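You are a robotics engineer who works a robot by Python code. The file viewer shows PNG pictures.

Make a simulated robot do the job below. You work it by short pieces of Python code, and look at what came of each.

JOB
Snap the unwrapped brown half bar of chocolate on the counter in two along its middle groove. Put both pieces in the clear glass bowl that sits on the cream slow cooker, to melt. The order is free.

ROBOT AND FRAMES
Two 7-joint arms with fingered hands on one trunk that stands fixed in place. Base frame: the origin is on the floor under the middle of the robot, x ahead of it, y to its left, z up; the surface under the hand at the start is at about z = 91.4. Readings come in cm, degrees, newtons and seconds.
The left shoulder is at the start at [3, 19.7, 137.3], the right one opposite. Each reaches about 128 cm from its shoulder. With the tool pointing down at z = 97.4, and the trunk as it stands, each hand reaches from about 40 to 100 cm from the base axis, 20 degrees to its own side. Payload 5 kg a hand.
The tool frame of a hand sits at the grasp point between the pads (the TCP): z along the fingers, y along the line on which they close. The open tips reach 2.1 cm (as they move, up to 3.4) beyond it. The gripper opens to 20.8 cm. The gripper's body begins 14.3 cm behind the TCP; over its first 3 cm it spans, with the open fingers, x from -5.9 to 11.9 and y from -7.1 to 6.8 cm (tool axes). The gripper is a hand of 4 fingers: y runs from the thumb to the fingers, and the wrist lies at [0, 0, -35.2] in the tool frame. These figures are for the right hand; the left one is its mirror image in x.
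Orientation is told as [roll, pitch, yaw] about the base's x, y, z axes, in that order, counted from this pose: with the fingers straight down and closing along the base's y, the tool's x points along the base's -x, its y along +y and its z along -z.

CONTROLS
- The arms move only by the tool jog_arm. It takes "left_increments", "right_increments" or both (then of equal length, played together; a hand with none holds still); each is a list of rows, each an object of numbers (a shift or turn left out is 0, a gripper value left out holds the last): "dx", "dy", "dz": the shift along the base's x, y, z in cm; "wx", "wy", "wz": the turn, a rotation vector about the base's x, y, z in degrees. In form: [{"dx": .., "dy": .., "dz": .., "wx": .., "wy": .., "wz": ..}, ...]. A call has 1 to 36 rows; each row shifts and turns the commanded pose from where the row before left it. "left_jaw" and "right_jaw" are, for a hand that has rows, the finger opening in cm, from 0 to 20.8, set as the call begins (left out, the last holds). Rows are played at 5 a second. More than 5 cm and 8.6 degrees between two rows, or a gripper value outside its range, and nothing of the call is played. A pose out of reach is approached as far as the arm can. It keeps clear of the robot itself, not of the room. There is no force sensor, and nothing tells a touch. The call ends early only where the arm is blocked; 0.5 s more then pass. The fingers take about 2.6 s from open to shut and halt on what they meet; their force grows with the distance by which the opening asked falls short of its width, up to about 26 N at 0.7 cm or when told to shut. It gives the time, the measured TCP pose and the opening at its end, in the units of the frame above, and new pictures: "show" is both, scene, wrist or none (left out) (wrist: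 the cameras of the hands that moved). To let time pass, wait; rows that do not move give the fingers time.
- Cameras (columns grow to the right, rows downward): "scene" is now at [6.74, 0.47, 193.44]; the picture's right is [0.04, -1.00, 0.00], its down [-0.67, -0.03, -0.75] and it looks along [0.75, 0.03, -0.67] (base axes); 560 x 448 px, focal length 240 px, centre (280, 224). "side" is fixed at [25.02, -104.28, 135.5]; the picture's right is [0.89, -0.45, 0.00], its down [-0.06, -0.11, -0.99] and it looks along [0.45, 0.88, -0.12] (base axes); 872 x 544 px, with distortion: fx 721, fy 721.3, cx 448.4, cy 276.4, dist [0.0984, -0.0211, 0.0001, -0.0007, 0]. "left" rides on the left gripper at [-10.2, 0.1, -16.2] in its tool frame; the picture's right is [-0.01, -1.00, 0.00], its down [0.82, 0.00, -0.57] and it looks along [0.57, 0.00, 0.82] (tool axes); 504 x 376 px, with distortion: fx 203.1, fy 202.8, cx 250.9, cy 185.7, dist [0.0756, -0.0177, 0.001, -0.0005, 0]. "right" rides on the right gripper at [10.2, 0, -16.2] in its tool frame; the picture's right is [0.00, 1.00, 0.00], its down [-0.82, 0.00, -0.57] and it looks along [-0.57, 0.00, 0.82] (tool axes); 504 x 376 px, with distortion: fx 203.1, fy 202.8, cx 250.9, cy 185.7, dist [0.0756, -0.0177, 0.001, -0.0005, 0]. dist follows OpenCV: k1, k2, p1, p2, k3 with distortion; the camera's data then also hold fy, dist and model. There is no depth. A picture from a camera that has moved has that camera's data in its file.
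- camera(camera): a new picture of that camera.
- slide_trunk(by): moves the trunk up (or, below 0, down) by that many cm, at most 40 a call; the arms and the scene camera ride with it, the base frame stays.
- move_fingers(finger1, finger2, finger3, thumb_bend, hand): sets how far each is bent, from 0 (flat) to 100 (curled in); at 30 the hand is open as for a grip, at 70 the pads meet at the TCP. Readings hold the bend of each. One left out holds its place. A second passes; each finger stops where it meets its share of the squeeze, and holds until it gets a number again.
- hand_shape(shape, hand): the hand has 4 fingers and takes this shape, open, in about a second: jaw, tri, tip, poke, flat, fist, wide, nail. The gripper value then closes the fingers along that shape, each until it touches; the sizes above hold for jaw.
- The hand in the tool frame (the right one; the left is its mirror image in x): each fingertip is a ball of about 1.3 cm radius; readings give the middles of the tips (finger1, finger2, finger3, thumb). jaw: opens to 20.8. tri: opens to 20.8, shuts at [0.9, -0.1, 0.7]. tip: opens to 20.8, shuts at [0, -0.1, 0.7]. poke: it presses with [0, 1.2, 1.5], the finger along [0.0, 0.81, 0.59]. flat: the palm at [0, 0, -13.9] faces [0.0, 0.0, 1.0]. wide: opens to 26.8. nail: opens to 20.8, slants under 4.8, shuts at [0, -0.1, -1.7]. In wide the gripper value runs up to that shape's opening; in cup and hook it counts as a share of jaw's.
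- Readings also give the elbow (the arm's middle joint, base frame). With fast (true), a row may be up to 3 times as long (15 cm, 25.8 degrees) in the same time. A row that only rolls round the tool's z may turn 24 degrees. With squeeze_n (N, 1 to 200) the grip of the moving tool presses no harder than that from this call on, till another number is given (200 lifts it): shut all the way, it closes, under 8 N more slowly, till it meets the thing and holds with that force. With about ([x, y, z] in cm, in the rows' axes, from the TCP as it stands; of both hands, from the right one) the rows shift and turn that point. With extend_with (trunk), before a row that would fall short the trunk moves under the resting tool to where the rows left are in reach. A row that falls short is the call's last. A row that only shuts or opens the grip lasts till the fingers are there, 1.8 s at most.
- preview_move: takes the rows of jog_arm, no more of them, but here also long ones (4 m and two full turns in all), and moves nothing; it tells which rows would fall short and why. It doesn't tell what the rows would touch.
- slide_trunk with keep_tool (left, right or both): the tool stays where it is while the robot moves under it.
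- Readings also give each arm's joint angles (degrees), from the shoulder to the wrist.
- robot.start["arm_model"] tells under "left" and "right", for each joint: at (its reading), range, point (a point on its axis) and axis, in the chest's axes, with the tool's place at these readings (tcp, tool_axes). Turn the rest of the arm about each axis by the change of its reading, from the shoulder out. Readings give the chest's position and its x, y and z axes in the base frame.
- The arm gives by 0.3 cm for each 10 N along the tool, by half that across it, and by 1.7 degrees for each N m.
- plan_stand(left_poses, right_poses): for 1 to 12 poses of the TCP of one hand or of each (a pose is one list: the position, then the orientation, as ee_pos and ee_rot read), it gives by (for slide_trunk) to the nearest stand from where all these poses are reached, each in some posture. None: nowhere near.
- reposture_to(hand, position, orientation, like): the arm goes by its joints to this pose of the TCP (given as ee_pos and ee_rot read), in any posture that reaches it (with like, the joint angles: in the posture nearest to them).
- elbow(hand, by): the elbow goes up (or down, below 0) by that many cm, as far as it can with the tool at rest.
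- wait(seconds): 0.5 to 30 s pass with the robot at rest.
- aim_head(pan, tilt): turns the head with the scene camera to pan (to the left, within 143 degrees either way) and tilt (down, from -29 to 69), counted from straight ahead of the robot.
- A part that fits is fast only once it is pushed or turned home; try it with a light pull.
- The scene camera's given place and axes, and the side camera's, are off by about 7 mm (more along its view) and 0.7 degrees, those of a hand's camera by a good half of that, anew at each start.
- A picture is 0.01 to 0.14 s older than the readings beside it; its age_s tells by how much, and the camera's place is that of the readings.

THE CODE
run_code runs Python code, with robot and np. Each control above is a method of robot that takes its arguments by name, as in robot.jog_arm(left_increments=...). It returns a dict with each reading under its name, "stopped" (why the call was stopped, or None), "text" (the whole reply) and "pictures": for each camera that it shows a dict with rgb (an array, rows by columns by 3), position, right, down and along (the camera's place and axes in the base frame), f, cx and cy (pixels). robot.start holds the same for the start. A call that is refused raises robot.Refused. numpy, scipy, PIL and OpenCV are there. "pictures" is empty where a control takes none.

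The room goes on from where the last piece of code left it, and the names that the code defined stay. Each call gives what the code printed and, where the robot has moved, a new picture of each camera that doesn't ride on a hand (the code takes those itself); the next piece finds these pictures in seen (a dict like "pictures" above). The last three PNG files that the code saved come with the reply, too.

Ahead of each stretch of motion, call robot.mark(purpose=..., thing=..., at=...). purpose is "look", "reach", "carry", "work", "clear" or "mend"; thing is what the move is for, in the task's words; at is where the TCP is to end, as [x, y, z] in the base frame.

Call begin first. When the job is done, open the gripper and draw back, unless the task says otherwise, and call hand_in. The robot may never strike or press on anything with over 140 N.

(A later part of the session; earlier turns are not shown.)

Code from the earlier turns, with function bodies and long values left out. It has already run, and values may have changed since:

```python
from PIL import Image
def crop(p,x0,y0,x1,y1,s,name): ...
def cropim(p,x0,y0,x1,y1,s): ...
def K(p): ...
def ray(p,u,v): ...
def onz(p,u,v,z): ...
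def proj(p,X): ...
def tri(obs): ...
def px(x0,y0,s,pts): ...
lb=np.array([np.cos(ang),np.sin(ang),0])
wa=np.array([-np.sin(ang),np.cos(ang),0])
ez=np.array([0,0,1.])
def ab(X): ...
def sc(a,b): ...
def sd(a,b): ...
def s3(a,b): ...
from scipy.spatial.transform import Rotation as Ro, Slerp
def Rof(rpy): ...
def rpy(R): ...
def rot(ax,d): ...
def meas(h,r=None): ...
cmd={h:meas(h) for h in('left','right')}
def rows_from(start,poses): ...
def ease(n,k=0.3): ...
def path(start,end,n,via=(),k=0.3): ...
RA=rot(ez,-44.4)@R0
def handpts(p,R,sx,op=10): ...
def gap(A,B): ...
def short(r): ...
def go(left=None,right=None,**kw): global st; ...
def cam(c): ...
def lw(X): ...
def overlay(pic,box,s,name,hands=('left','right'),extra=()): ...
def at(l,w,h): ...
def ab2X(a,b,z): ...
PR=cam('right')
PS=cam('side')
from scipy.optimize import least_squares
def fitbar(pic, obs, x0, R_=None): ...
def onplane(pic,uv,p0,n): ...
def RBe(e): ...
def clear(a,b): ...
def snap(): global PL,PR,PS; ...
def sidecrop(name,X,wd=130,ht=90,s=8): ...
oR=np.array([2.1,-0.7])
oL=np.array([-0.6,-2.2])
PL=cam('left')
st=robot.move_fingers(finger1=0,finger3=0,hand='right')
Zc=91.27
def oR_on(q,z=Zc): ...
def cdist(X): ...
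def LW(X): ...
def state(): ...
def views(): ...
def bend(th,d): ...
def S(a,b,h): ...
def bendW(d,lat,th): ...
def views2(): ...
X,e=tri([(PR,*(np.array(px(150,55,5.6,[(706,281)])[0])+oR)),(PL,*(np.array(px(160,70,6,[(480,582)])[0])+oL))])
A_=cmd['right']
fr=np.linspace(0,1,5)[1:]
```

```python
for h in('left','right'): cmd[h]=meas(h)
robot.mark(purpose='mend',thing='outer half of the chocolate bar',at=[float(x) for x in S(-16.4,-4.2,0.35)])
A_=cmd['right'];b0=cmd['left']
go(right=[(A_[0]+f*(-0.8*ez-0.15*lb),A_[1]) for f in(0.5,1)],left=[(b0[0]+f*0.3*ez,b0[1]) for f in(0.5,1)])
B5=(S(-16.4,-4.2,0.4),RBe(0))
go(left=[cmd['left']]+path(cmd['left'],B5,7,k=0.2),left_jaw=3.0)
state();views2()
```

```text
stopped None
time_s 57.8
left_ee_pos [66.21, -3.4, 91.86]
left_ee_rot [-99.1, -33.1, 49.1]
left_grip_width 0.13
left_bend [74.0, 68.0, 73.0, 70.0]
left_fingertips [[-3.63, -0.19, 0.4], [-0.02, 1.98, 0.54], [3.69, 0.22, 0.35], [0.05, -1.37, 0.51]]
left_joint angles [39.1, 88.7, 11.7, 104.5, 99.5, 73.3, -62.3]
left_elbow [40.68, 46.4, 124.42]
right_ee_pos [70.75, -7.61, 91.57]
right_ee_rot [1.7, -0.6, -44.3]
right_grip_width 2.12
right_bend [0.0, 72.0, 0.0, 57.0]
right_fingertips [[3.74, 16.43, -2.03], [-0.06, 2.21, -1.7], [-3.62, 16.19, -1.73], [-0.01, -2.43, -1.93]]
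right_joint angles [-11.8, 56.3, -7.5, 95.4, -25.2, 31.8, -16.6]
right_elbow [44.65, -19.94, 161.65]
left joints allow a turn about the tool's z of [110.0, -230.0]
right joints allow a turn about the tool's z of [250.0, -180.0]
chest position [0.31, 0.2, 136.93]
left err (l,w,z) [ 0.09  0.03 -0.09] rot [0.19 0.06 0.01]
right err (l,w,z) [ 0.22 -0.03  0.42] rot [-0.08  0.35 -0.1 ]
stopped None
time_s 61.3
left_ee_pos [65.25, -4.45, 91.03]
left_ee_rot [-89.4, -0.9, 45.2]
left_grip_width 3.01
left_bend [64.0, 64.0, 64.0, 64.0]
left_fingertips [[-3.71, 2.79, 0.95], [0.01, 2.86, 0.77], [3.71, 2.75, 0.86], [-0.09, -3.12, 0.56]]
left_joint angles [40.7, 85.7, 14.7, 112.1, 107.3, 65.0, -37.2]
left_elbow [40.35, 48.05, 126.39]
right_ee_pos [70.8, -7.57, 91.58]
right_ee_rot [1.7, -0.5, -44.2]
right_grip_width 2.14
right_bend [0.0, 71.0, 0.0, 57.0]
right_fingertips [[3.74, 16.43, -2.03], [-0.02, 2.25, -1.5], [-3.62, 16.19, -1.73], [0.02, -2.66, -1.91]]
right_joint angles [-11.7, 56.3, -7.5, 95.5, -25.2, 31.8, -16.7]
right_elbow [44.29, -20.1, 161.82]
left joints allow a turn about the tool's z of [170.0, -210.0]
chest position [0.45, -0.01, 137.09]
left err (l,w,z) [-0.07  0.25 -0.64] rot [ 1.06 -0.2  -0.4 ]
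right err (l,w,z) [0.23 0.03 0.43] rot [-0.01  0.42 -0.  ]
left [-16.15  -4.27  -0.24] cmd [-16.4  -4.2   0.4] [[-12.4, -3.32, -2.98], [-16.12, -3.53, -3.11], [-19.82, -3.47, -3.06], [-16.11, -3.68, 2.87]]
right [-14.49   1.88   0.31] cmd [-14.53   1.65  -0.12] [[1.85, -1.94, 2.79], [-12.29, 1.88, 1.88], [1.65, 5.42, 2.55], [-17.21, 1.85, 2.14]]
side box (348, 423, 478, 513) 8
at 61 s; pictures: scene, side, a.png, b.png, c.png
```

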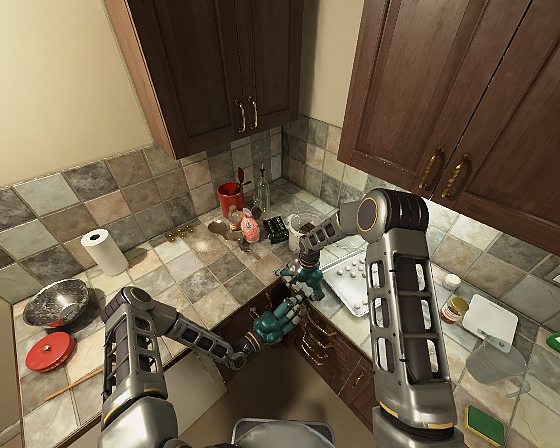

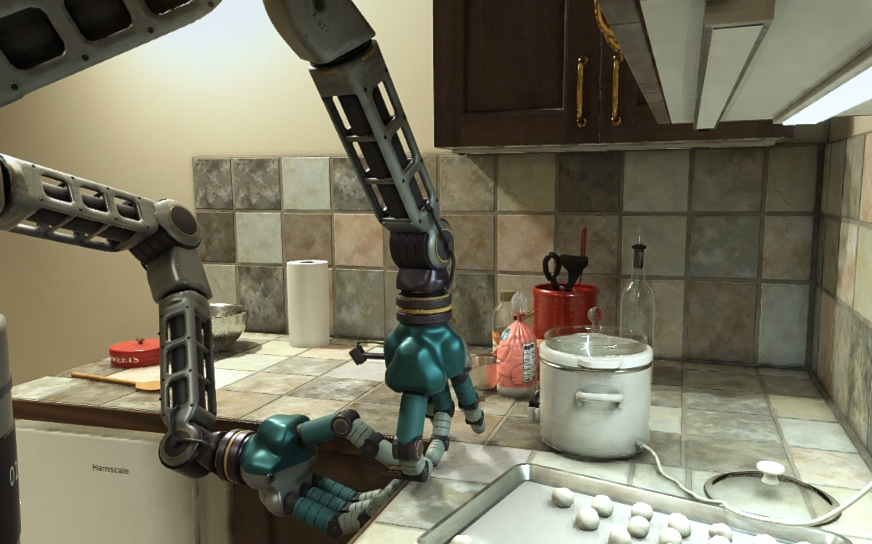

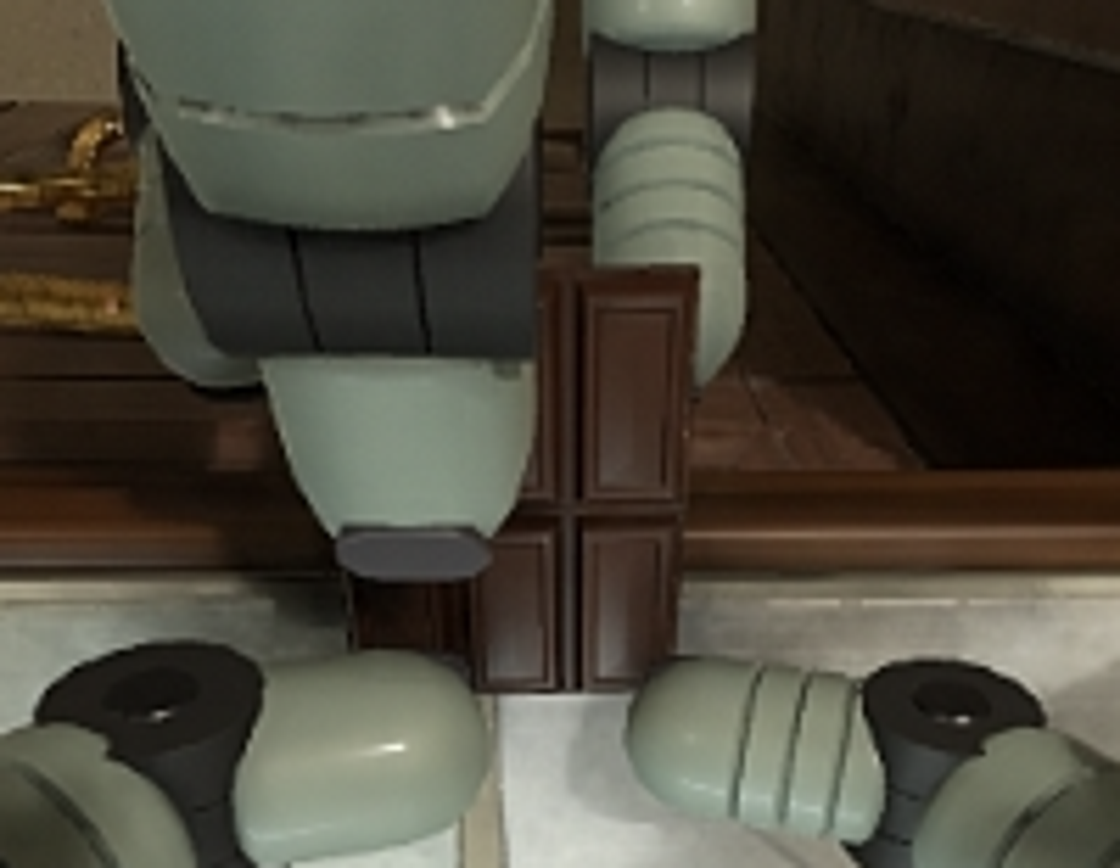

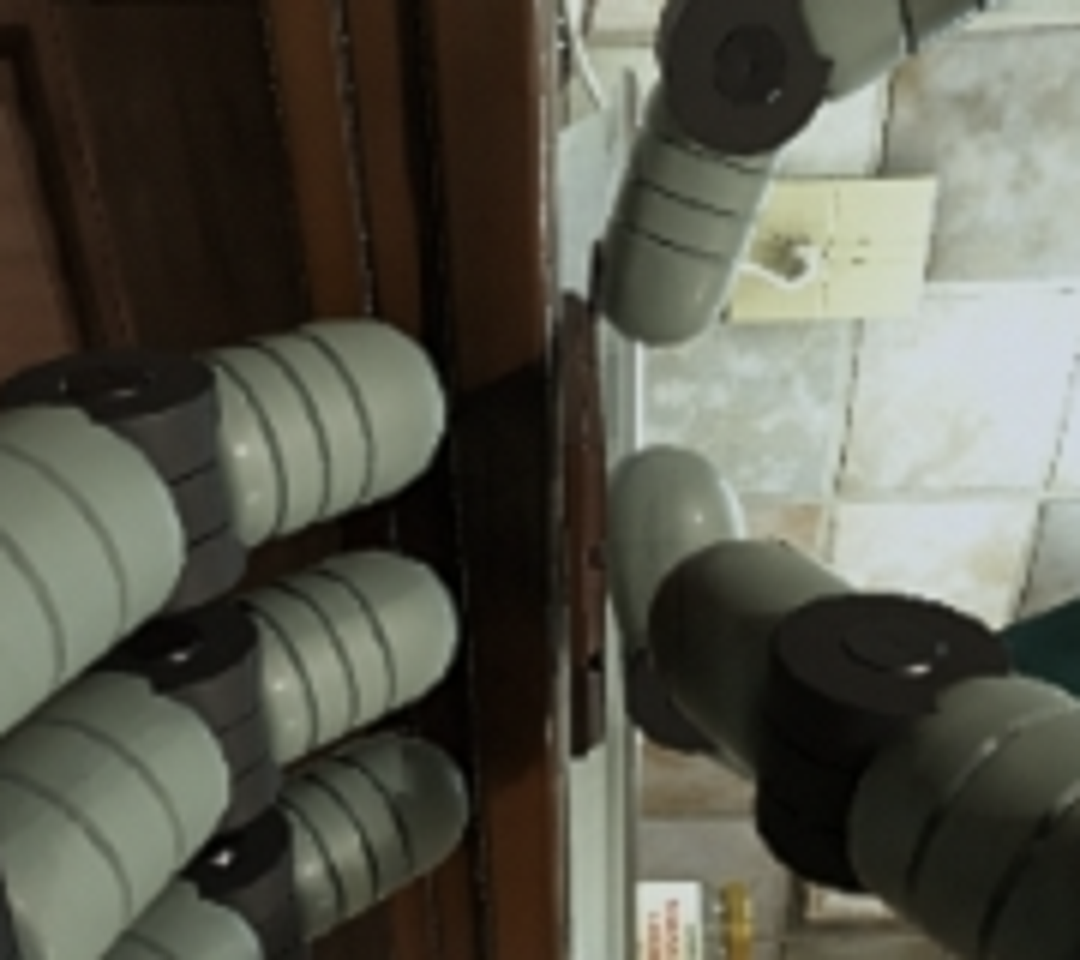

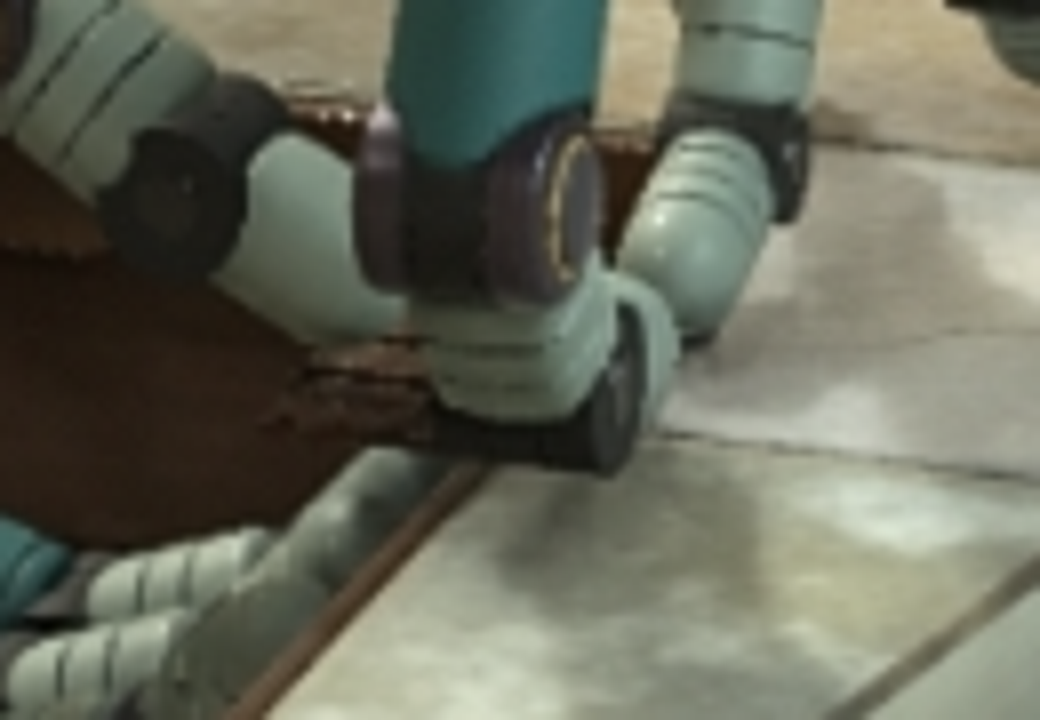

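```python
import inspect
print(st['text'])
snap()
views2()
```

```text
time_s: 61.3
left_ee_pos: [65.25, -4.45, 91.03]
left_ee_rot: [-89.4, -0.9, 45.2]
left_grip_width: 3.01
left_shape: jaw
left_bend: [64.0, 64.0, 64.0, 64.0]
left_fingertips: [[-3.71, 2.79, 0.95], [0.01, 2.86, 0.77], [3.71, 2.75, 0.86], [-0.09, -3.12, 0.56]]
left_joint angles: [40.7, 85.7, 14.7, 112.1, 107.3, 65.0, -37.2]
left_elbow: [40.35, 48.05, 126.39]
right_ee_pos: [70.8, -7.57, 91.58]
right_ee_rot: [1.7, -0.5, -44.2]
right_grip_width: 2.14
right_shape: nail
right_bend: [0.0, 71.0, 0.0, 57.0]
right_fingertips: [[3.74, 16.43, -2.03], [-0.02, 2.25, -1.5], [-3.62, 16.19, -1.73], [0.02, -2.66, -1.91]]
right_joint angles: [-11.7, 56.3, -7.5, 95.5, -25.2, 31.8, -16.7]
right_elbow: [44.29, -20.1, 161.82]
left joints allow a turn about the tool's z of: [170.0, -210.0]
trunk travel left (down, up): [-22.5, 26.5]
chest position: [0.45, -0.01, 137.09]
chest axes: [[1.0, 0.0, -0.0026], [0.0, 1.0, -0.0008], [0.0026, 0.0008, 1.0]]
head pan, tilt: [2.5, 41.5]
side box (348, 423, 478, 513) 8
at 61 s; pictures: a.png, b.png, c.png
```

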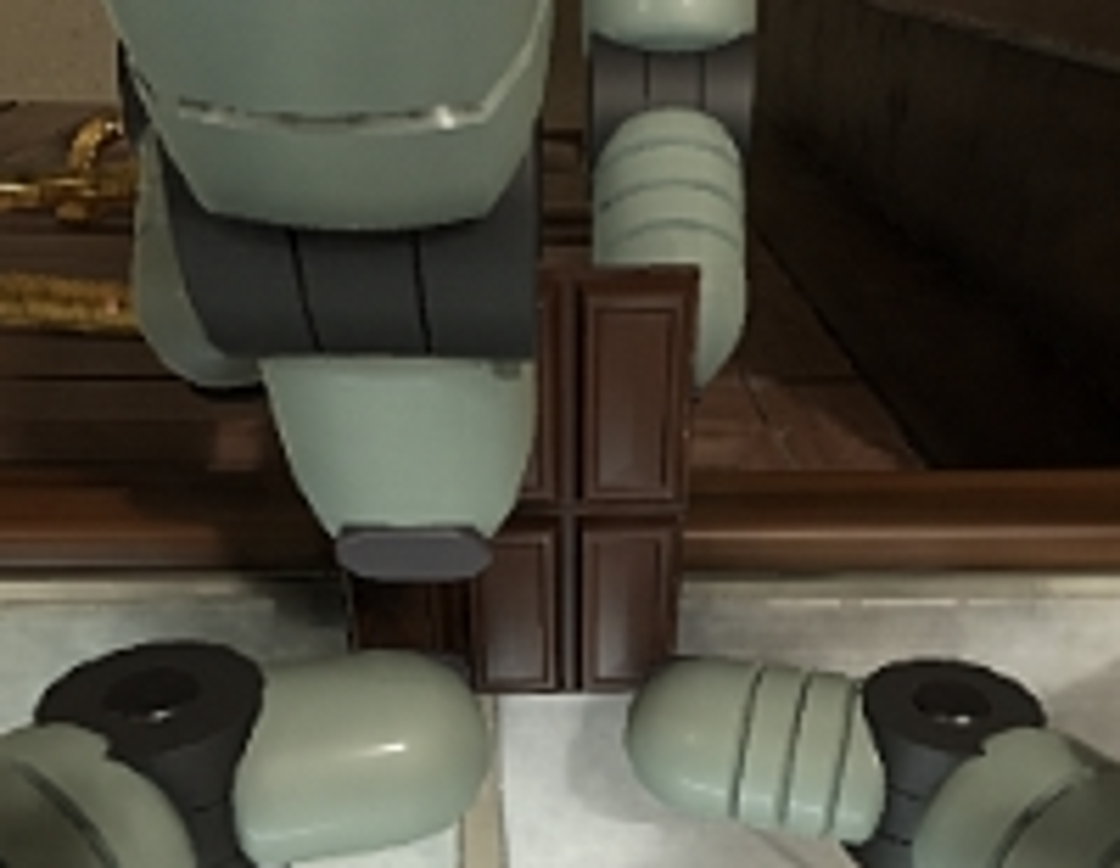

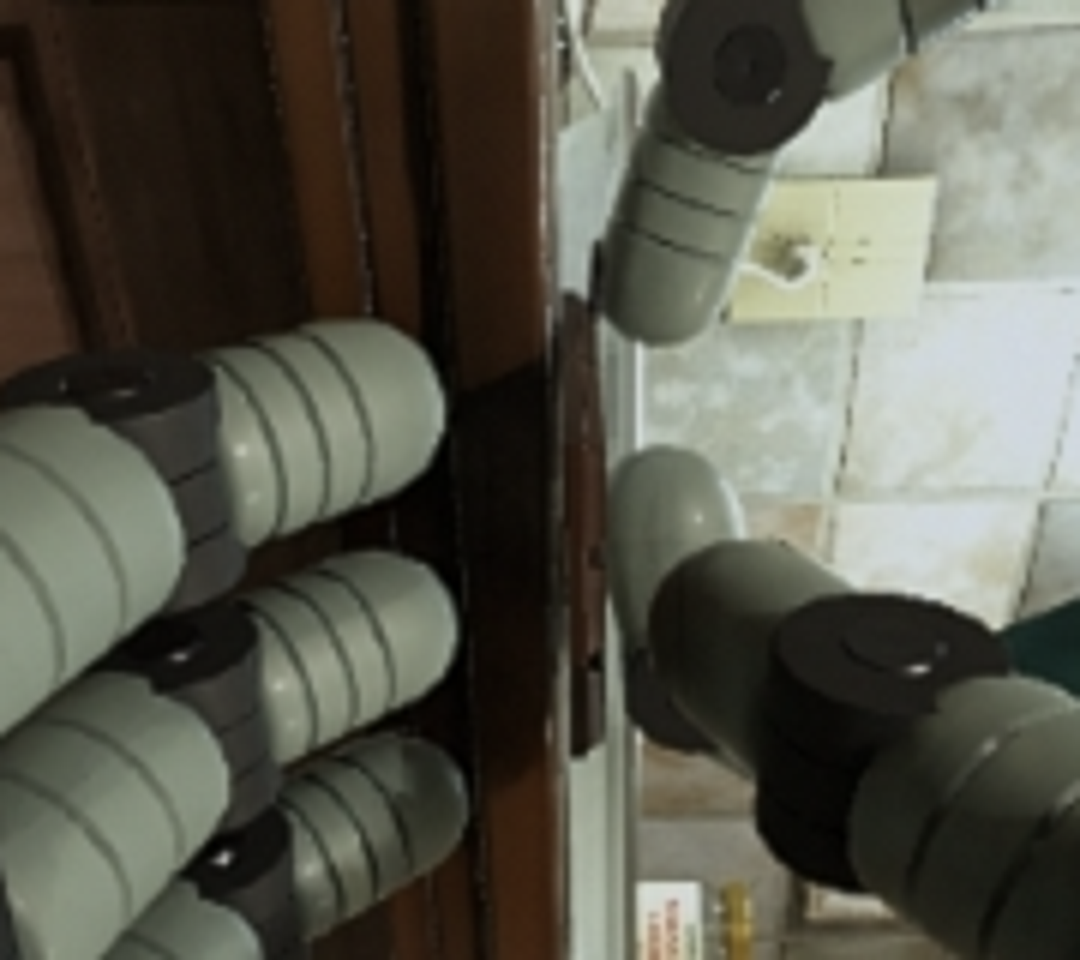

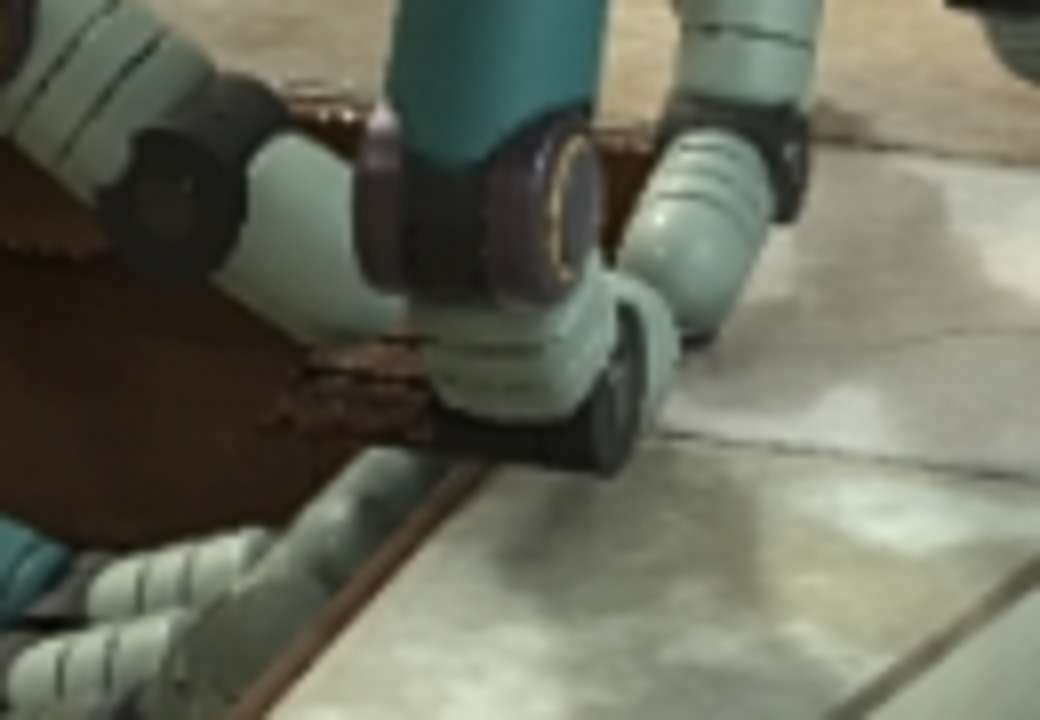

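```python
AM=robot.start['arm_model']
import json
print(json.dumps(AM,default=lambda o:np.array(o).tolist())[:3500])
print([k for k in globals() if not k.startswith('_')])
Image.fromarray(PS['rgb']).save('c.png') if 'rgb' in PS else None
sc=cam('scene'); Image.fromarray(sc['rgb']).resize((1120,896),Image.LANCZOS).save('a.png')
```

```text
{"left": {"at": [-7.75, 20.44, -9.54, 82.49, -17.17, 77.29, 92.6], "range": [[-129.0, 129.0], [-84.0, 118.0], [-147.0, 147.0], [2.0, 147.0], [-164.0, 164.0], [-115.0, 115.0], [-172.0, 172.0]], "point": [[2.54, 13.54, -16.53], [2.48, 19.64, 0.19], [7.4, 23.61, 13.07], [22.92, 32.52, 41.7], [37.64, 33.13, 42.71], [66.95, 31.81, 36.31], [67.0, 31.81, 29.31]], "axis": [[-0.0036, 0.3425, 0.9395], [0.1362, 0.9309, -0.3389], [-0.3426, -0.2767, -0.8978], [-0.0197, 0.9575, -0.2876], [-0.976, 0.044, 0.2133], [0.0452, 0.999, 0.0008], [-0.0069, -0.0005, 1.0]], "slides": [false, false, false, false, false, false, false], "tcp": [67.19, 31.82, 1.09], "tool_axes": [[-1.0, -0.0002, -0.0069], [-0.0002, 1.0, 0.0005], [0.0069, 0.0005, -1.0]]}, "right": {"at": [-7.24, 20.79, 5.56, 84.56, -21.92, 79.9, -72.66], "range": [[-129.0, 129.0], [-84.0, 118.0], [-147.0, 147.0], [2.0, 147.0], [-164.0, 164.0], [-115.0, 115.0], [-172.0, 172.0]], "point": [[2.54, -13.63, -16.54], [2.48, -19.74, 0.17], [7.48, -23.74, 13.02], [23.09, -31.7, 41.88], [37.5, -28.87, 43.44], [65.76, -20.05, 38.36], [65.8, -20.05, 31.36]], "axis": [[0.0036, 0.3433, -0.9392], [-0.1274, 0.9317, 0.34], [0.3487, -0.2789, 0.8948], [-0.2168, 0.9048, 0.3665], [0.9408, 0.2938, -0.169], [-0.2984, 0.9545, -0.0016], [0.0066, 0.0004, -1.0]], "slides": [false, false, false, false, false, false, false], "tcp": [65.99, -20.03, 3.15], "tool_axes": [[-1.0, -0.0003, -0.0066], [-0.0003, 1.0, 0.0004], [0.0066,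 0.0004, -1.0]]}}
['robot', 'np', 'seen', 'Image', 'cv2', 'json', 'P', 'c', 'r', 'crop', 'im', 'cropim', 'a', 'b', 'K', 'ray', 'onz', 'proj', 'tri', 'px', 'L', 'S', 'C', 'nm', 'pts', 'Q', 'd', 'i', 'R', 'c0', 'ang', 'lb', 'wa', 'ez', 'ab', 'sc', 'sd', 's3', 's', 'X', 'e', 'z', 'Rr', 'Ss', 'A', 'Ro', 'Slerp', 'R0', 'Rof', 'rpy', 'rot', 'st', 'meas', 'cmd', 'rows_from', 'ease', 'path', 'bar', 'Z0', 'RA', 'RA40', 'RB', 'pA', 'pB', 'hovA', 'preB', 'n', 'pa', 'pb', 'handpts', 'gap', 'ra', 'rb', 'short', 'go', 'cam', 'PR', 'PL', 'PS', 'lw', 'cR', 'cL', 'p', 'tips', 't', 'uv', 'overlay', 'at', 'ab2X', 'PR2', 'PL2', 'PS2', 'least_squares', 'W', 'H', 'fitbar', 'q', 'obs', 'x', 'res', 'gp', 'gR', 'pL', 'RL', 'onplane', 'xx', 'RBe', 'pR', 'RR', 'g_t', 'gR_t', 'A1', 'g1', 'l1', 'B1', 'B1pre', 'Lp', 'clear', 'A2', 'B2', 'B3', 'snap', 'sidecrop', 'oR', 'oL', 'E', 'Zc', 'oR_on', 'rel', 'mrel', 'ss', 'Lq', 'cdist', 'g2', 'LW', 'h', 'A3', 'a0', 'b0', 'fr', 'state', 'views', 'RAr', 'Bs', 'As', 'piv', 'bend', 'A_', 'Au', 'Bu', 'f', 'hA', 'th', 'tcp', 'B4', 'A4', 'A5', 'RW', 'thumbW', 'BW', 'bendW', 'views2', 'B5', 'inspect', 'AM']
at 61 s; pictures: c.png, a.png
```

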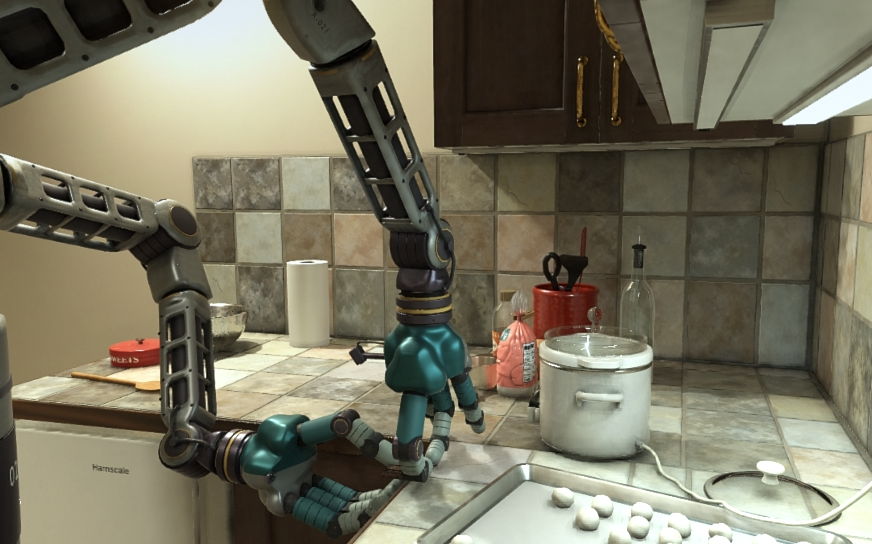

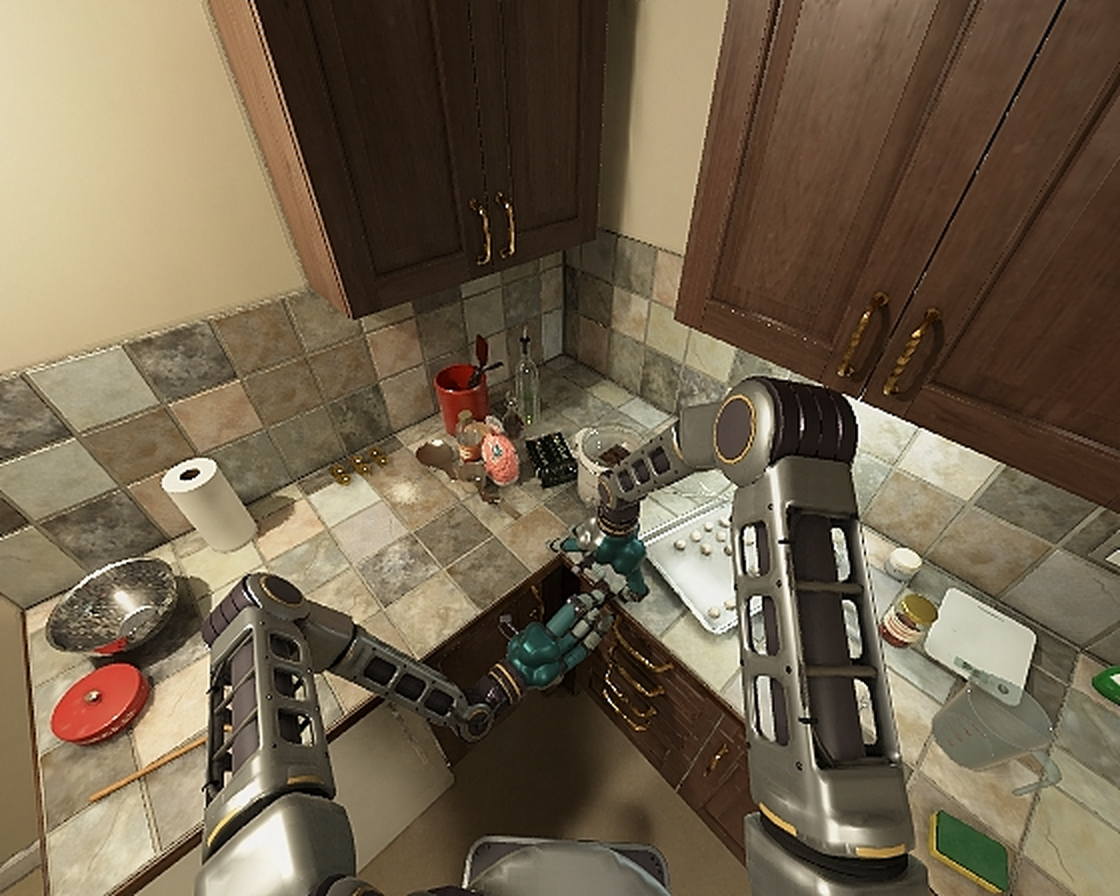

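```python
def FK(h,qd,chest=None):
    m=AM[h]; T=np.eye(4); pts=[]
    for i in range(7):
        ax=np.array(m['axis'][i]);ax/=np.linalg.norm(ax);pt=np.array(m['point'][i])
        pts.append((T@np.r_[pt,1])[:3])
        Rj=Ro.from_rotvec(ax*np.radians(qd[i]-m['at'][i])).as_matrix()
        Tj=np.eye(4);Tj[:3,:3]=Rj;Tj[:3,3]=pt-Rj@pt;T=T@Tj
    Rc=np.array(st['chest axes']).T;pc=np.array(st['chest position'])
    p=pc+Rc@(T@np.r_[m['tcp'],1])[:3];R=Rc@T[:3,:3]@np.array(m['tool_axes']).T
    return p,R,np.array([pc+Rc@x for x in pts])
for h in('left','right'):
    p,R,pts=FK(h,st[h+'_joint angles']);print(p,meas(h)[0],Ro.from_matrix(R@meas(h)[1].T).as_rotvec(degrees=True),pts[3],pts[5])
def IK(h,pose,q0,w=0.01):
    lo,hi=np.array(AM[h]['range']).T
    def f(q):
        p,R,_=FK(h,q);return np.r_[p-pose[0],0.5*Ro.from_matrix(R@pose[1].T).as_rotvec(degrees=True),w*(q-q0)]
    s=least_squares(f,np.clip(q0,lo+1.1,hi-1.1),bounds=(lo+1,hi-1))
    return s.x,np.linalg.norm(s.fun[:6]),np.min(np.minimum(s.x-lo,hi-s.x))
def track(h,poses,q0=None):
    q=np.array(st[h+'_joint angles']) if q0 is None else q0;out=[]
    for ps in poses:
        q,e,m=IK(h,ps,q);out.append((q,e,m))
    return out
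def hframe(u,n,e):
    # hand pointing along u (toward the groove), thumb on the +n side, wrist raised by e deg
    z=u*np.cos(np.radians(e))-n*np.sin(np.radians(e)); y=-(n*np.cos(np.radians(e))+u*np.sin(np.radians(e)))
    return np.array([np.cross(y,z),y,z]).T
print(np.round(hframe(lb,ez,0)-RBe(0),2))
np.set_printoptions(precision=1,suppress=True,linewidth=160)
for G,hd in(((64,40,104),-65),((64,40,104),-80),((70,30,104),-70),((70,30,104),-90),((74,22,104),-70),((74,22,104),-90)):
    G=np.array(G,float);u=np.array([np.cos(np.radians(hd)),np.sin(np.radians(hd)),0])
    print(G,hd,LW(G))
    for h,s_ in(('left',1),('right',-1)):
        q=None;cur=meas(h)
        for e in(0,20,45):
            Rh=hframe(s_*u,ez,e);ps=(G-s_*u*2.1-Rh[:,2]*0.7,Rh)
            o=track(h,path(cur,ps,8),q);q=o[-1][0];cur=ps
            print('  ',h,e,q,round(max(x[1] for x in o),2),round(min(x[2] for x in o)),'elbow',FK(h,q)[2][3])
```

```text
[64.96 -4.63 91.55] [65.25 -4.45 91.03] [ 0.05 -0.27  0.07] [ 40.06  48.06 126.31] [39.93 20.15 91.82]
[70.53 -7.71 91.91] [70.8  -7.57 91.58] [ 0.01 -0.16 -0.02] [ 44.31 -20.11 161.66] [ 69.48  -8.25 127.1 ]
[[ 0.  0. -0.]
 [ 0. -0.  0.]
 [ 0.  0.  0.]]
[ 64.  40. 104.] -65 [ 14.7 -36.3  12.7]
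   left 0 [50.8 63.6 -6.2 74.8 61.4 96.8 25.6] 0.01 18 elbow [ 30.8  58.5 141.7]
   left 20 [ 42.7  50.8 -12.8  86.2  57.4  81.2  27. ] 0.0 19 elbow [ 31.5  54.9 153.1]
   left 45 [ 27.3  38.7 -21.2  96.9  48.8  60.2  36.8] 0.0 35 elbow [ 31.6  47.1 164.3]
   right 0 [ 1.5 96.8 25.1 47.3 38.7 76.9 52.4] 0.44 8 elbow [ 50.  -15.9 128.6]
   right 20 [-4.2 82.6 18.2 61.1 34.1 62.7 57.3] 0.0 22 elbow [ 50.7 -15.9 140.9]
   right 45 [-18.9  71.4   6.3  68.3  26.   52.7  71.7] 0.0 36 elbow [ 46.9  -9.  153.2]
[ 64.  40. 104.] -80 [ 14.7 -36.3  12.7]
   left 0 [ 47.   72.3  -7.8  53.3  55.1 109.9  35.2] 0.01 5 elbow [ 34.5  55.8 135.2]
   left 20 [ 39.5  58.5 -14.7  68.5  49.   93.9  31.7] 0.0 6 elbow [ 35.4  53.4 147.7]
   left 45 [ 25.3  45.  -23.   84.3  40.8  72.   35.3] 0.0 22 elbow [ 35.3  46.4 160.5]
   right 0 [ 8.7 88.1 25.5 74.1 53.2 55.8 34.5] 0.02 30 elbow [ 50.6 -24.  133.3]
   right 20 [-0.2 74.6 18.9 83.1 51.7 42.2 43.8] 0.0 31 elbow [ 50.1 -21.3 146.1]
   right 45 [-21.9  64.3   1.7  84.5  42.8  36.4  67.9] 0.0 44 elbow [ 44.6  -9.7 158.9]
[ 70.  30. 104.] -70 [ 11.8 -25.   12.7]
   left 0 [43.3 65.8 -3.5 74.6 62.2 91.7 27.6] 0.01 23 elbow [ 35.8  54.4 141.3]
   left 20 [ 35.   53.2 -10.1  85.6  58.4  76.4  29.9] 0.0 24 elbow [ 36.   50.9 152.7]
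   left 45 [ 19.   42.1 -19.2  95.   49.3  57.1  41.3] 0.0 40 elbow [ 35.6  42.8 163.7]
   right 0 [ 9.  94.1 25.2 46.9 36.8 79.7 52.9] 1.03 7 elbow [ 50.1 -22.5 128.5]
   right 20 [ 3.7 79.9 18.6 61.1 31.9 65.1 57.2] 0.0 25 elbow [ 50.7 -22.9 140.9]
   right 45 [-10.5  68.2   7.2  69.5  23.4  53.9  70.5] 0.0 39 elbow [ 48.1 -16.1 153.3]
[ 70.  30. 104.] -90 [ 11.8 -25.   12.7]
   left 0 [ 38.3  79.8  -5.9  41.3  54.7 111.8  42.8] 0.01 3 elbow [ 40.2  49.3 131. ]
   left 20 [ 30.8  64.7 -13.2  59.6  47.6  95.7  37.1] 0.0 4 elbow [ 41.1  47.8 144.7]
   left 45 [ 16.8  51.  -21.9  76.9  39.2  74.3  39.2] 0.0 21 elbow [ 40.5  41.1 158.2]
   right 0 [18.  83.3 25.5 80.6 57.3 53.2 28.8] 0.02 32 elbow [ 49.1 -32.6 134.5]
   right 20 [ 8.9 69.8 19.6 89.1 56.6 38.9 38.2] 0.0 36 elbow [ 48.9 -29.5 147.3]
   right 45 [-14.4  59.3   1.1  90.2  46.7  32.7  64.6] 0.0 49 elbow [ 44.8 -16.6 160.5]
[ 74.  22. 104.] -70 [  8.9 -16.5  12.7]
   left 0 [38.7 66.5 -0.7 77.9 65.2 85.1 26.6] 0.01 30 elbow [ 38.5  51.6 141.7]
   left 20 [30.1 54.1 -7.2 88.2 61.9 69.8 30.5] 0.0 31 elbow [ 38.3  47.9 153.2]
   left 45 [ 13.2  43.9 -17.1  95.5  52.1  51.9  44.9] 0.0 46 elbow [ 37.8  39.4 163.7]
   right 0 [11.5 97.6 26.7 33.  32.6 90.4 58.2] 2.38 6 elbow [ 49.3 -23.3 125.2]
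   right 20 [ 8.4 81.5 20.  52.6 26.5 73.6 59.7] 0.0 22 elbow [ 50.5 -26.  138.3]
   right 45 [-3.6 68.5  9.8 64.5 17.7 60.  70.2] 0.0 38 elbow [ 48.9 -21.  151.3]
[ 74.  22. 104.] -90 [  8.9 -16.5  12.7]
   left 0 [ 33.2  79.8  -4.2  45.2  56.2 105.4  43. ] 0.01 10 elbow [ 42.8  46.  132.2]
   left 20 [ 25.7  65.5 -11.4  61.8  49.9  90.1  39.5] 0.0 10 elbow [ 43.4  44.2 145.3]
   left 45 [ 11.4  53.  -20.5  76.8  41.3  70.5  43.7] 0.0 26 elbow [ 42.4  37.3 158.1]
   right 0 [20.5 81.8 22.5 74.3 53.2 61.2 34.8] 0.02 26 elbow [ 48.4 -35.1 134.8]
   right 20 [12.1 68.5 16.1 83.7 50.9 47.2 43. ] 0.0 37 elbow [ 48.2 -32.4 147.3]
   right 45 [-8.3 58.5  0.4 86.6 41.2 38.7 65. ] 0.0 50 elbow [ 45.5 -21.2 159.5]
at 61 s; pictures: none, as the robot has not moved
```

```python
np.set_printoptions(precision=2,suppress=True,linewidth=160)
cmd['left']=meas('left')
tgt=(S(-16.35,-4.15,0.42),RBe(0))
robot.mark(purpose='reach',thing='outer half of the chocolate bar',at=tgt[0].tolist())
go(left=[tgt])
go(left=[tgt],left_jaw=0)
state();print(st['left_bend'],st['left_fingertips'],st['left_grip_width'])
views2()
```

```text
stopped None
time_s 62.0
left_ee_pos [65.2, -4.89, 91.75]
left_ee_rot [-90.1, 0.1, 45.6]
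left_grip_width 3.01
left_bend [64.0, 64.0, 64.0, 64.0]
left_fingertips [[-3.71, 2.79, 0.95], [0.01, 2.86, 0.77], [3.71, 2.75, 0.86], [-0.09, -3.12, 0.56]]
left_joint angles [40.8, 86.0, 15.3, 112.5, 107.5, 65.4, -36.9]
left_elbow [40.07, 48.14, 126.2]
right_ee_pos [70.79, -7.58, 91.58]
right_ee_rot [1.9, -0.5, -44.3]
right_grip_width 2.12
right_bend [0.0, 71.0, 0.0, 57.0]
right_fingertips [[3.74, 16.43, -2.03], [-0.02, 2.25, -1.5], [-3.62, 16.19, -1.73], [0.02, -2.66, -1.91]]
right_joint angles [-11.7, 56.2, -7.5, 95.5, -25.2, 31.8, -16.7]
right_elbow [44.29, -20.1, 161.82]
left joints allow a turn about the tool's z of [170.0, -210.0]
chest position [0.44, -0.02, 137.09]
left err (l,w,z) [ 0.15 -0.15  0.06] rot [-0.14 -0.    0.  ]
right err (l,w,z) [0.23 0.02 0.43] rot [ 0.14  0.28 -0.1 ]
stopped None
time_s 64.2
left_ee_pos [65.37, -4.87, 91.87]
left_ee_rot [-90.2, 0.6, 45.6]
left_grip_width 0.14
left_bend [69.0, 69.0, 73.0, 70.0]
left_fingertips [[-3.7, 1.36, 0.88], [-0.03, 1.45, 0.8], [3.59, 0.25, 0.35], [0.01, -1.38, 0.46]]
left_joint angles [40.9, 86.0, 15.4, 112.4, 107.4, 65.4, -36.3]
left_elbow [40.07, 48.14, 126.2]
right_ee_pos [70.78, -7.58, 91.57]
right_ee_rot [1.6, -0.5, -44.3]
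right_grip_width 2.15
right_bend [0.0, 71.0, 0.0, 57.0]
right_fingertips [[3.74, 16.43, -2.03], [0.03, 2.31, -1.65], [-3.62, 16.19, -1.73], [-0.05, -2.49, -1.93]]
right_joint angles [-11.7, 56.3, -7.5, 95.5, -25.2, 31.8, -16.7]
right_elbow [44.29, -20.1, 161.82]
left joints allow a turn about the tool's z of [170.0, -210.0]
chest position [0.45, -0.02, 137.09]
left err (l,w,z) [ 0.26 -0.02  0.18] rot [-0.57  0.28  0.  ]
right err (l,w,z) [0.22 0.01 0.42] rot [-0.08  0.49 -0.1 ]
left [-16.37  -3.89   0.6 ] cmd [-16.35  -4.15   0.42] [[-12.68, -3.01, -0.8], [-16.35, -3.09, -0.85], [-19.96, -3.54, 0.39], [-16.36, -3.44, 1.98]]
right [-14.52   1.87   0.3 ] cmd [-14.53   1.65  -0.12] [[1.84, -1.92, 2.76], [-12.25, 1.82, 2.01], [1.63, 5.44, 2.51], [-17.06, 1.91, 2.16]]
[69.0, 69.0, 73.0, 70.0] [[-3.7, 1.36, 0.88], [-0.03, 1.45, 0.8], [3.59, 0.25, 0.35], [0.01, -1.38, 0.46]] 0.14
side box (348, 423, 478, 513) 8
at 64 s; pictures: scene, side, a.png, b.png, c.png
```

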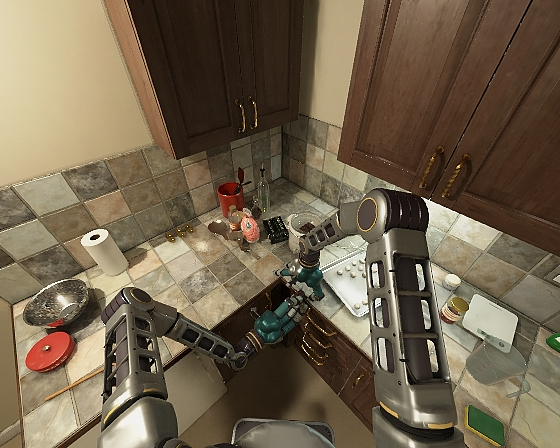

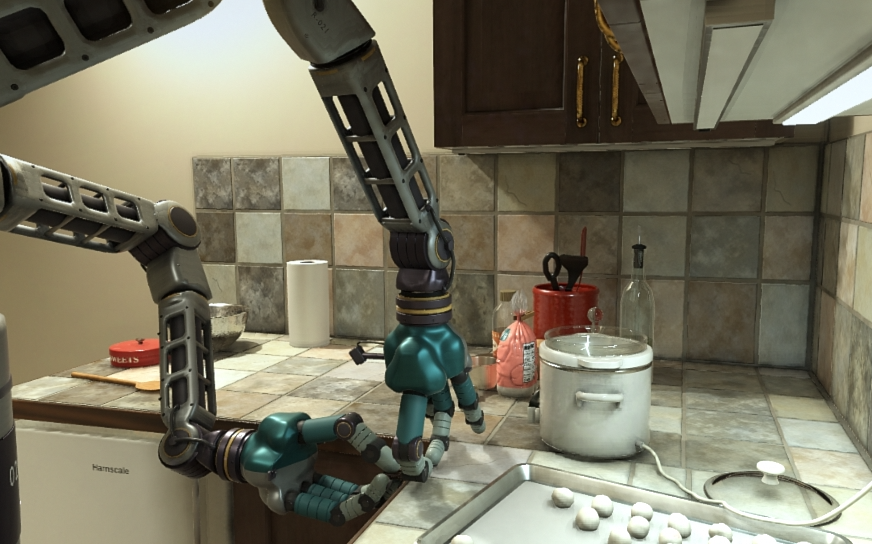

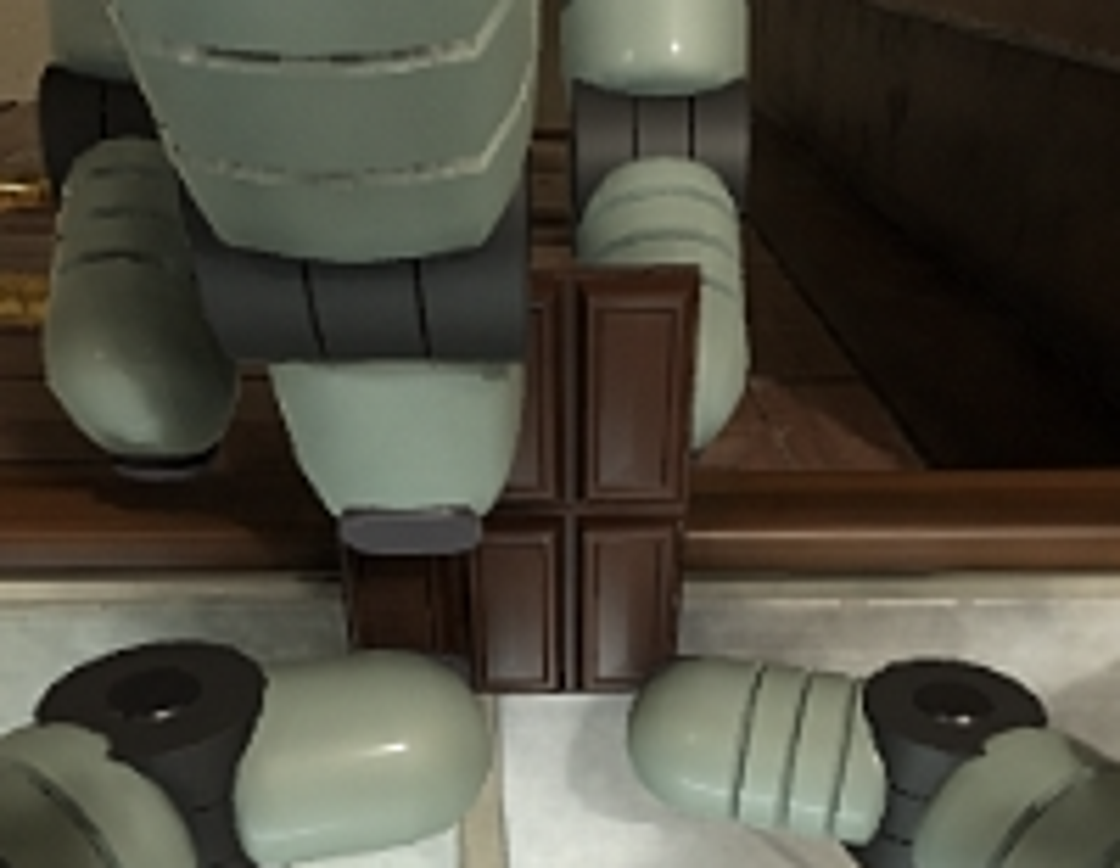

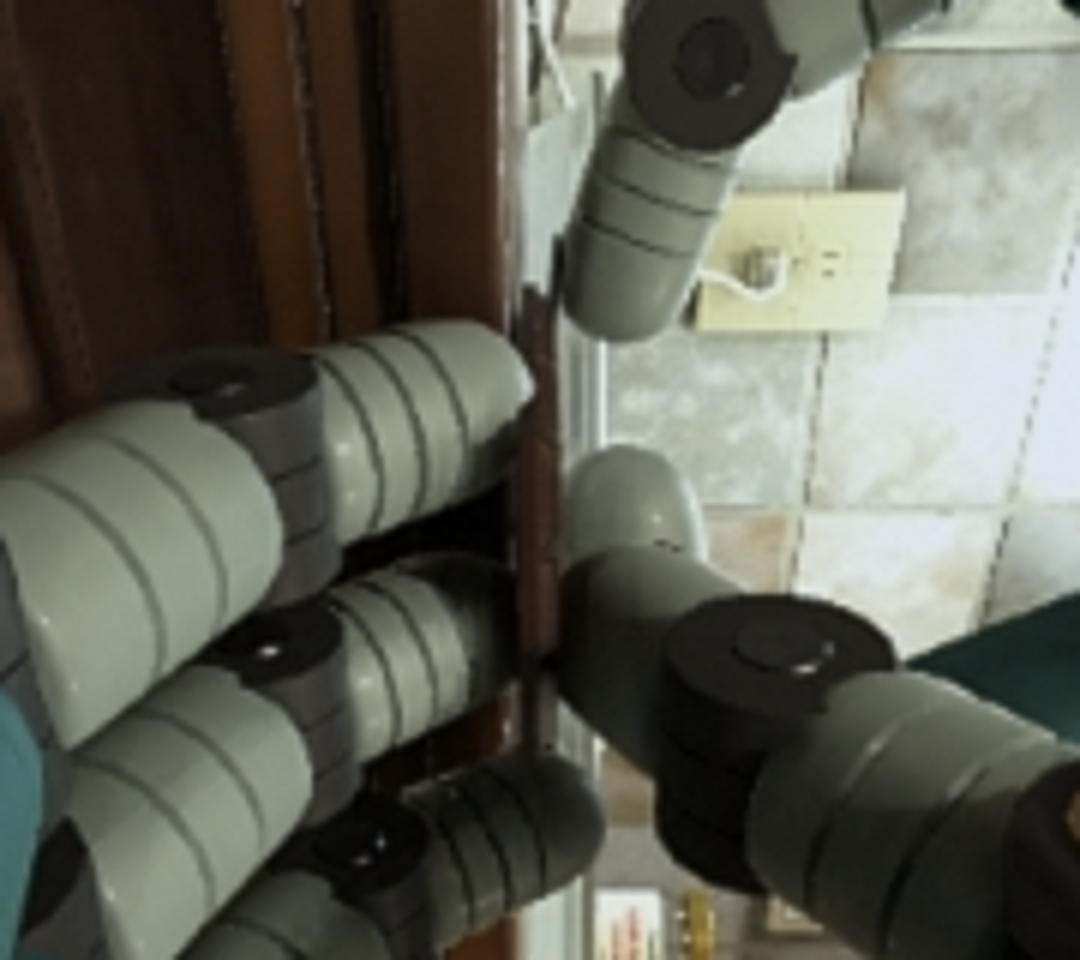

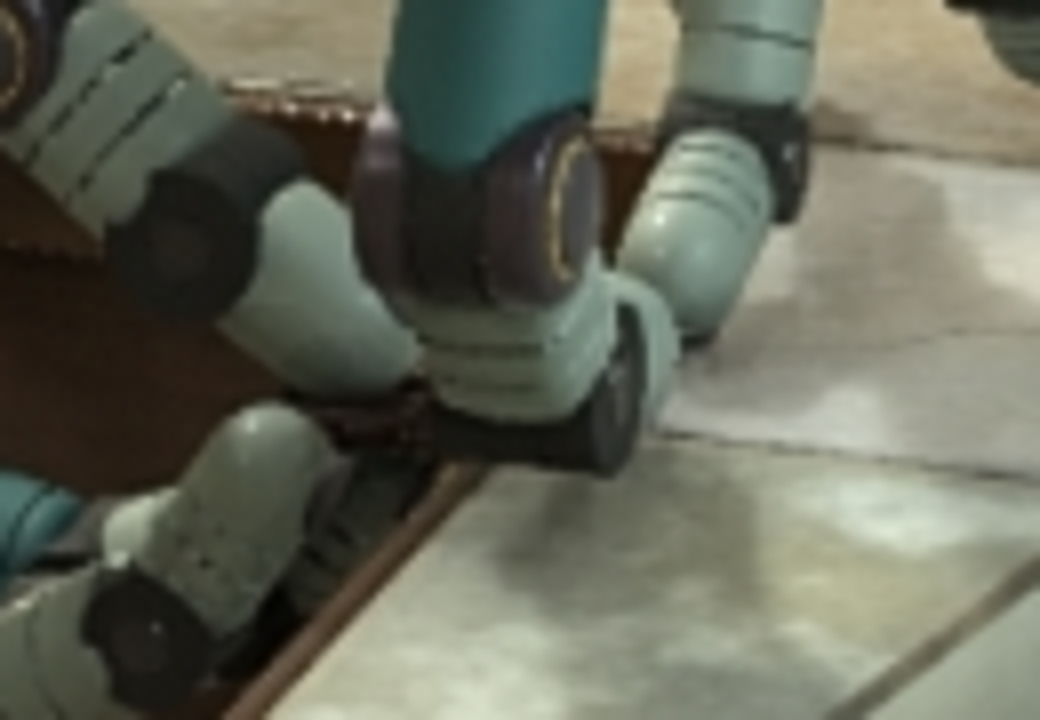

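```python
end=(S(-13,4,13),rot(lb,0)@RA)
robot.mark(purpose='clear',thing='chocolate bar',at=end[0].tolist())
go(right=path(cmd['right'],end,6,via=[S(-14.5,1.7,7)]))
snap();cropim(PL,160,70,340,230,6).save('b.png')
st=robot.hand_shape(shape='jaw',hand='right')
state();print(st['left_bend'],st['left_fingertips'],st['left_grip_width'],st['right_fingertips'])
snap();cropim(PR,120,100,380,300,4.3).save('a.png');cropim(PL,160,70,340,230,6).save('b.png');sidecrop('c.png',S(-15,-0.5,1))
```

```text
stopped None
time_s 66.5
left_ee_pos [65.44, -4.69, 91.59]
left_ee_rot [-90.3, 0.2, 45.5]
left_grip_width 0.06
left_bend [71.0, 68.0, 73.0, 71.0]
left_fingertips [[-3.66, 0.85, 0.7], [0.01, 1.71, 0.84], [3.7, 0.24, 0.3], [0.0, -1.07, 0.38]]
left_joint angles [40.9, 86.1, 15.2, 112.3, 107.2, 65.5, -36.7]
left_elbow [40.01, 48.2, 125.89]
right_ee_pos [73.62, -8.03, 103.48]
right_ee_rot [-0.1, 0.1, -44.6]
right_grip_width 2.04
right_bend [0.0, 71.0, 0.0, 57.0]
right_fingertips [[3.74, 16.43, -2.03], [-0.03, 2.34, -1.51], [-3.62, 16.19, -1.73], [0.04, -2.59, -1.8]]
right_joint angles [-12.6, 48.8, -4.8, 90.4, -22.5, 46.5, -19.7]
right_elbow [40.86, -21.92, 166.51]
right joints allow a turn about the tool's z of [250.0, -180.0]
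chest position [0.57, 0.17, 137.19]
left err (l,w,z) [ 0.18  0.16 -0.1 ] rot [-0.35 -0.07 -0.1 ]
right err (l,w,z) [ 0.21  0.15 -0.79] rot [-0.    0.14 -0.2 ]
left [-16.19  -3.97   0.31] cmd [-16.35  -4.15   0.42] [[-12.46, -3.23, -0.72], [-16.2, -3.12, -1.4], [-19.89, -3.67, 0.08], [-16.18, -3.59, 1.38]]
right [-12.85   4.21  12.21] cmd [-13.   4.  13.] [[-0.98, 0.53, 11.5], [-1.35, 4.31, 11.41], [-0.92, 7.91, 11.5], [-24.15, 4.13, 11.43]]
[71.0, 68.0, 73.0, 71.0] [[-3.73, 1.02, 0.73], [0.01, 1.71, 0.84], [3.7, 0.24, 0.3], [0.0, -1.07, 0.38]] 0.04 [[3.72, 11.86, 0.7], [-0.06, 11.5, 0.78], [-3.66, 11.94, 0.68], [0.04, -11.3, 0.8]]
side box (348, 423, 478, 513) 8
at 68 s; pictures: scene, side, a.png, b.png, c.png
```

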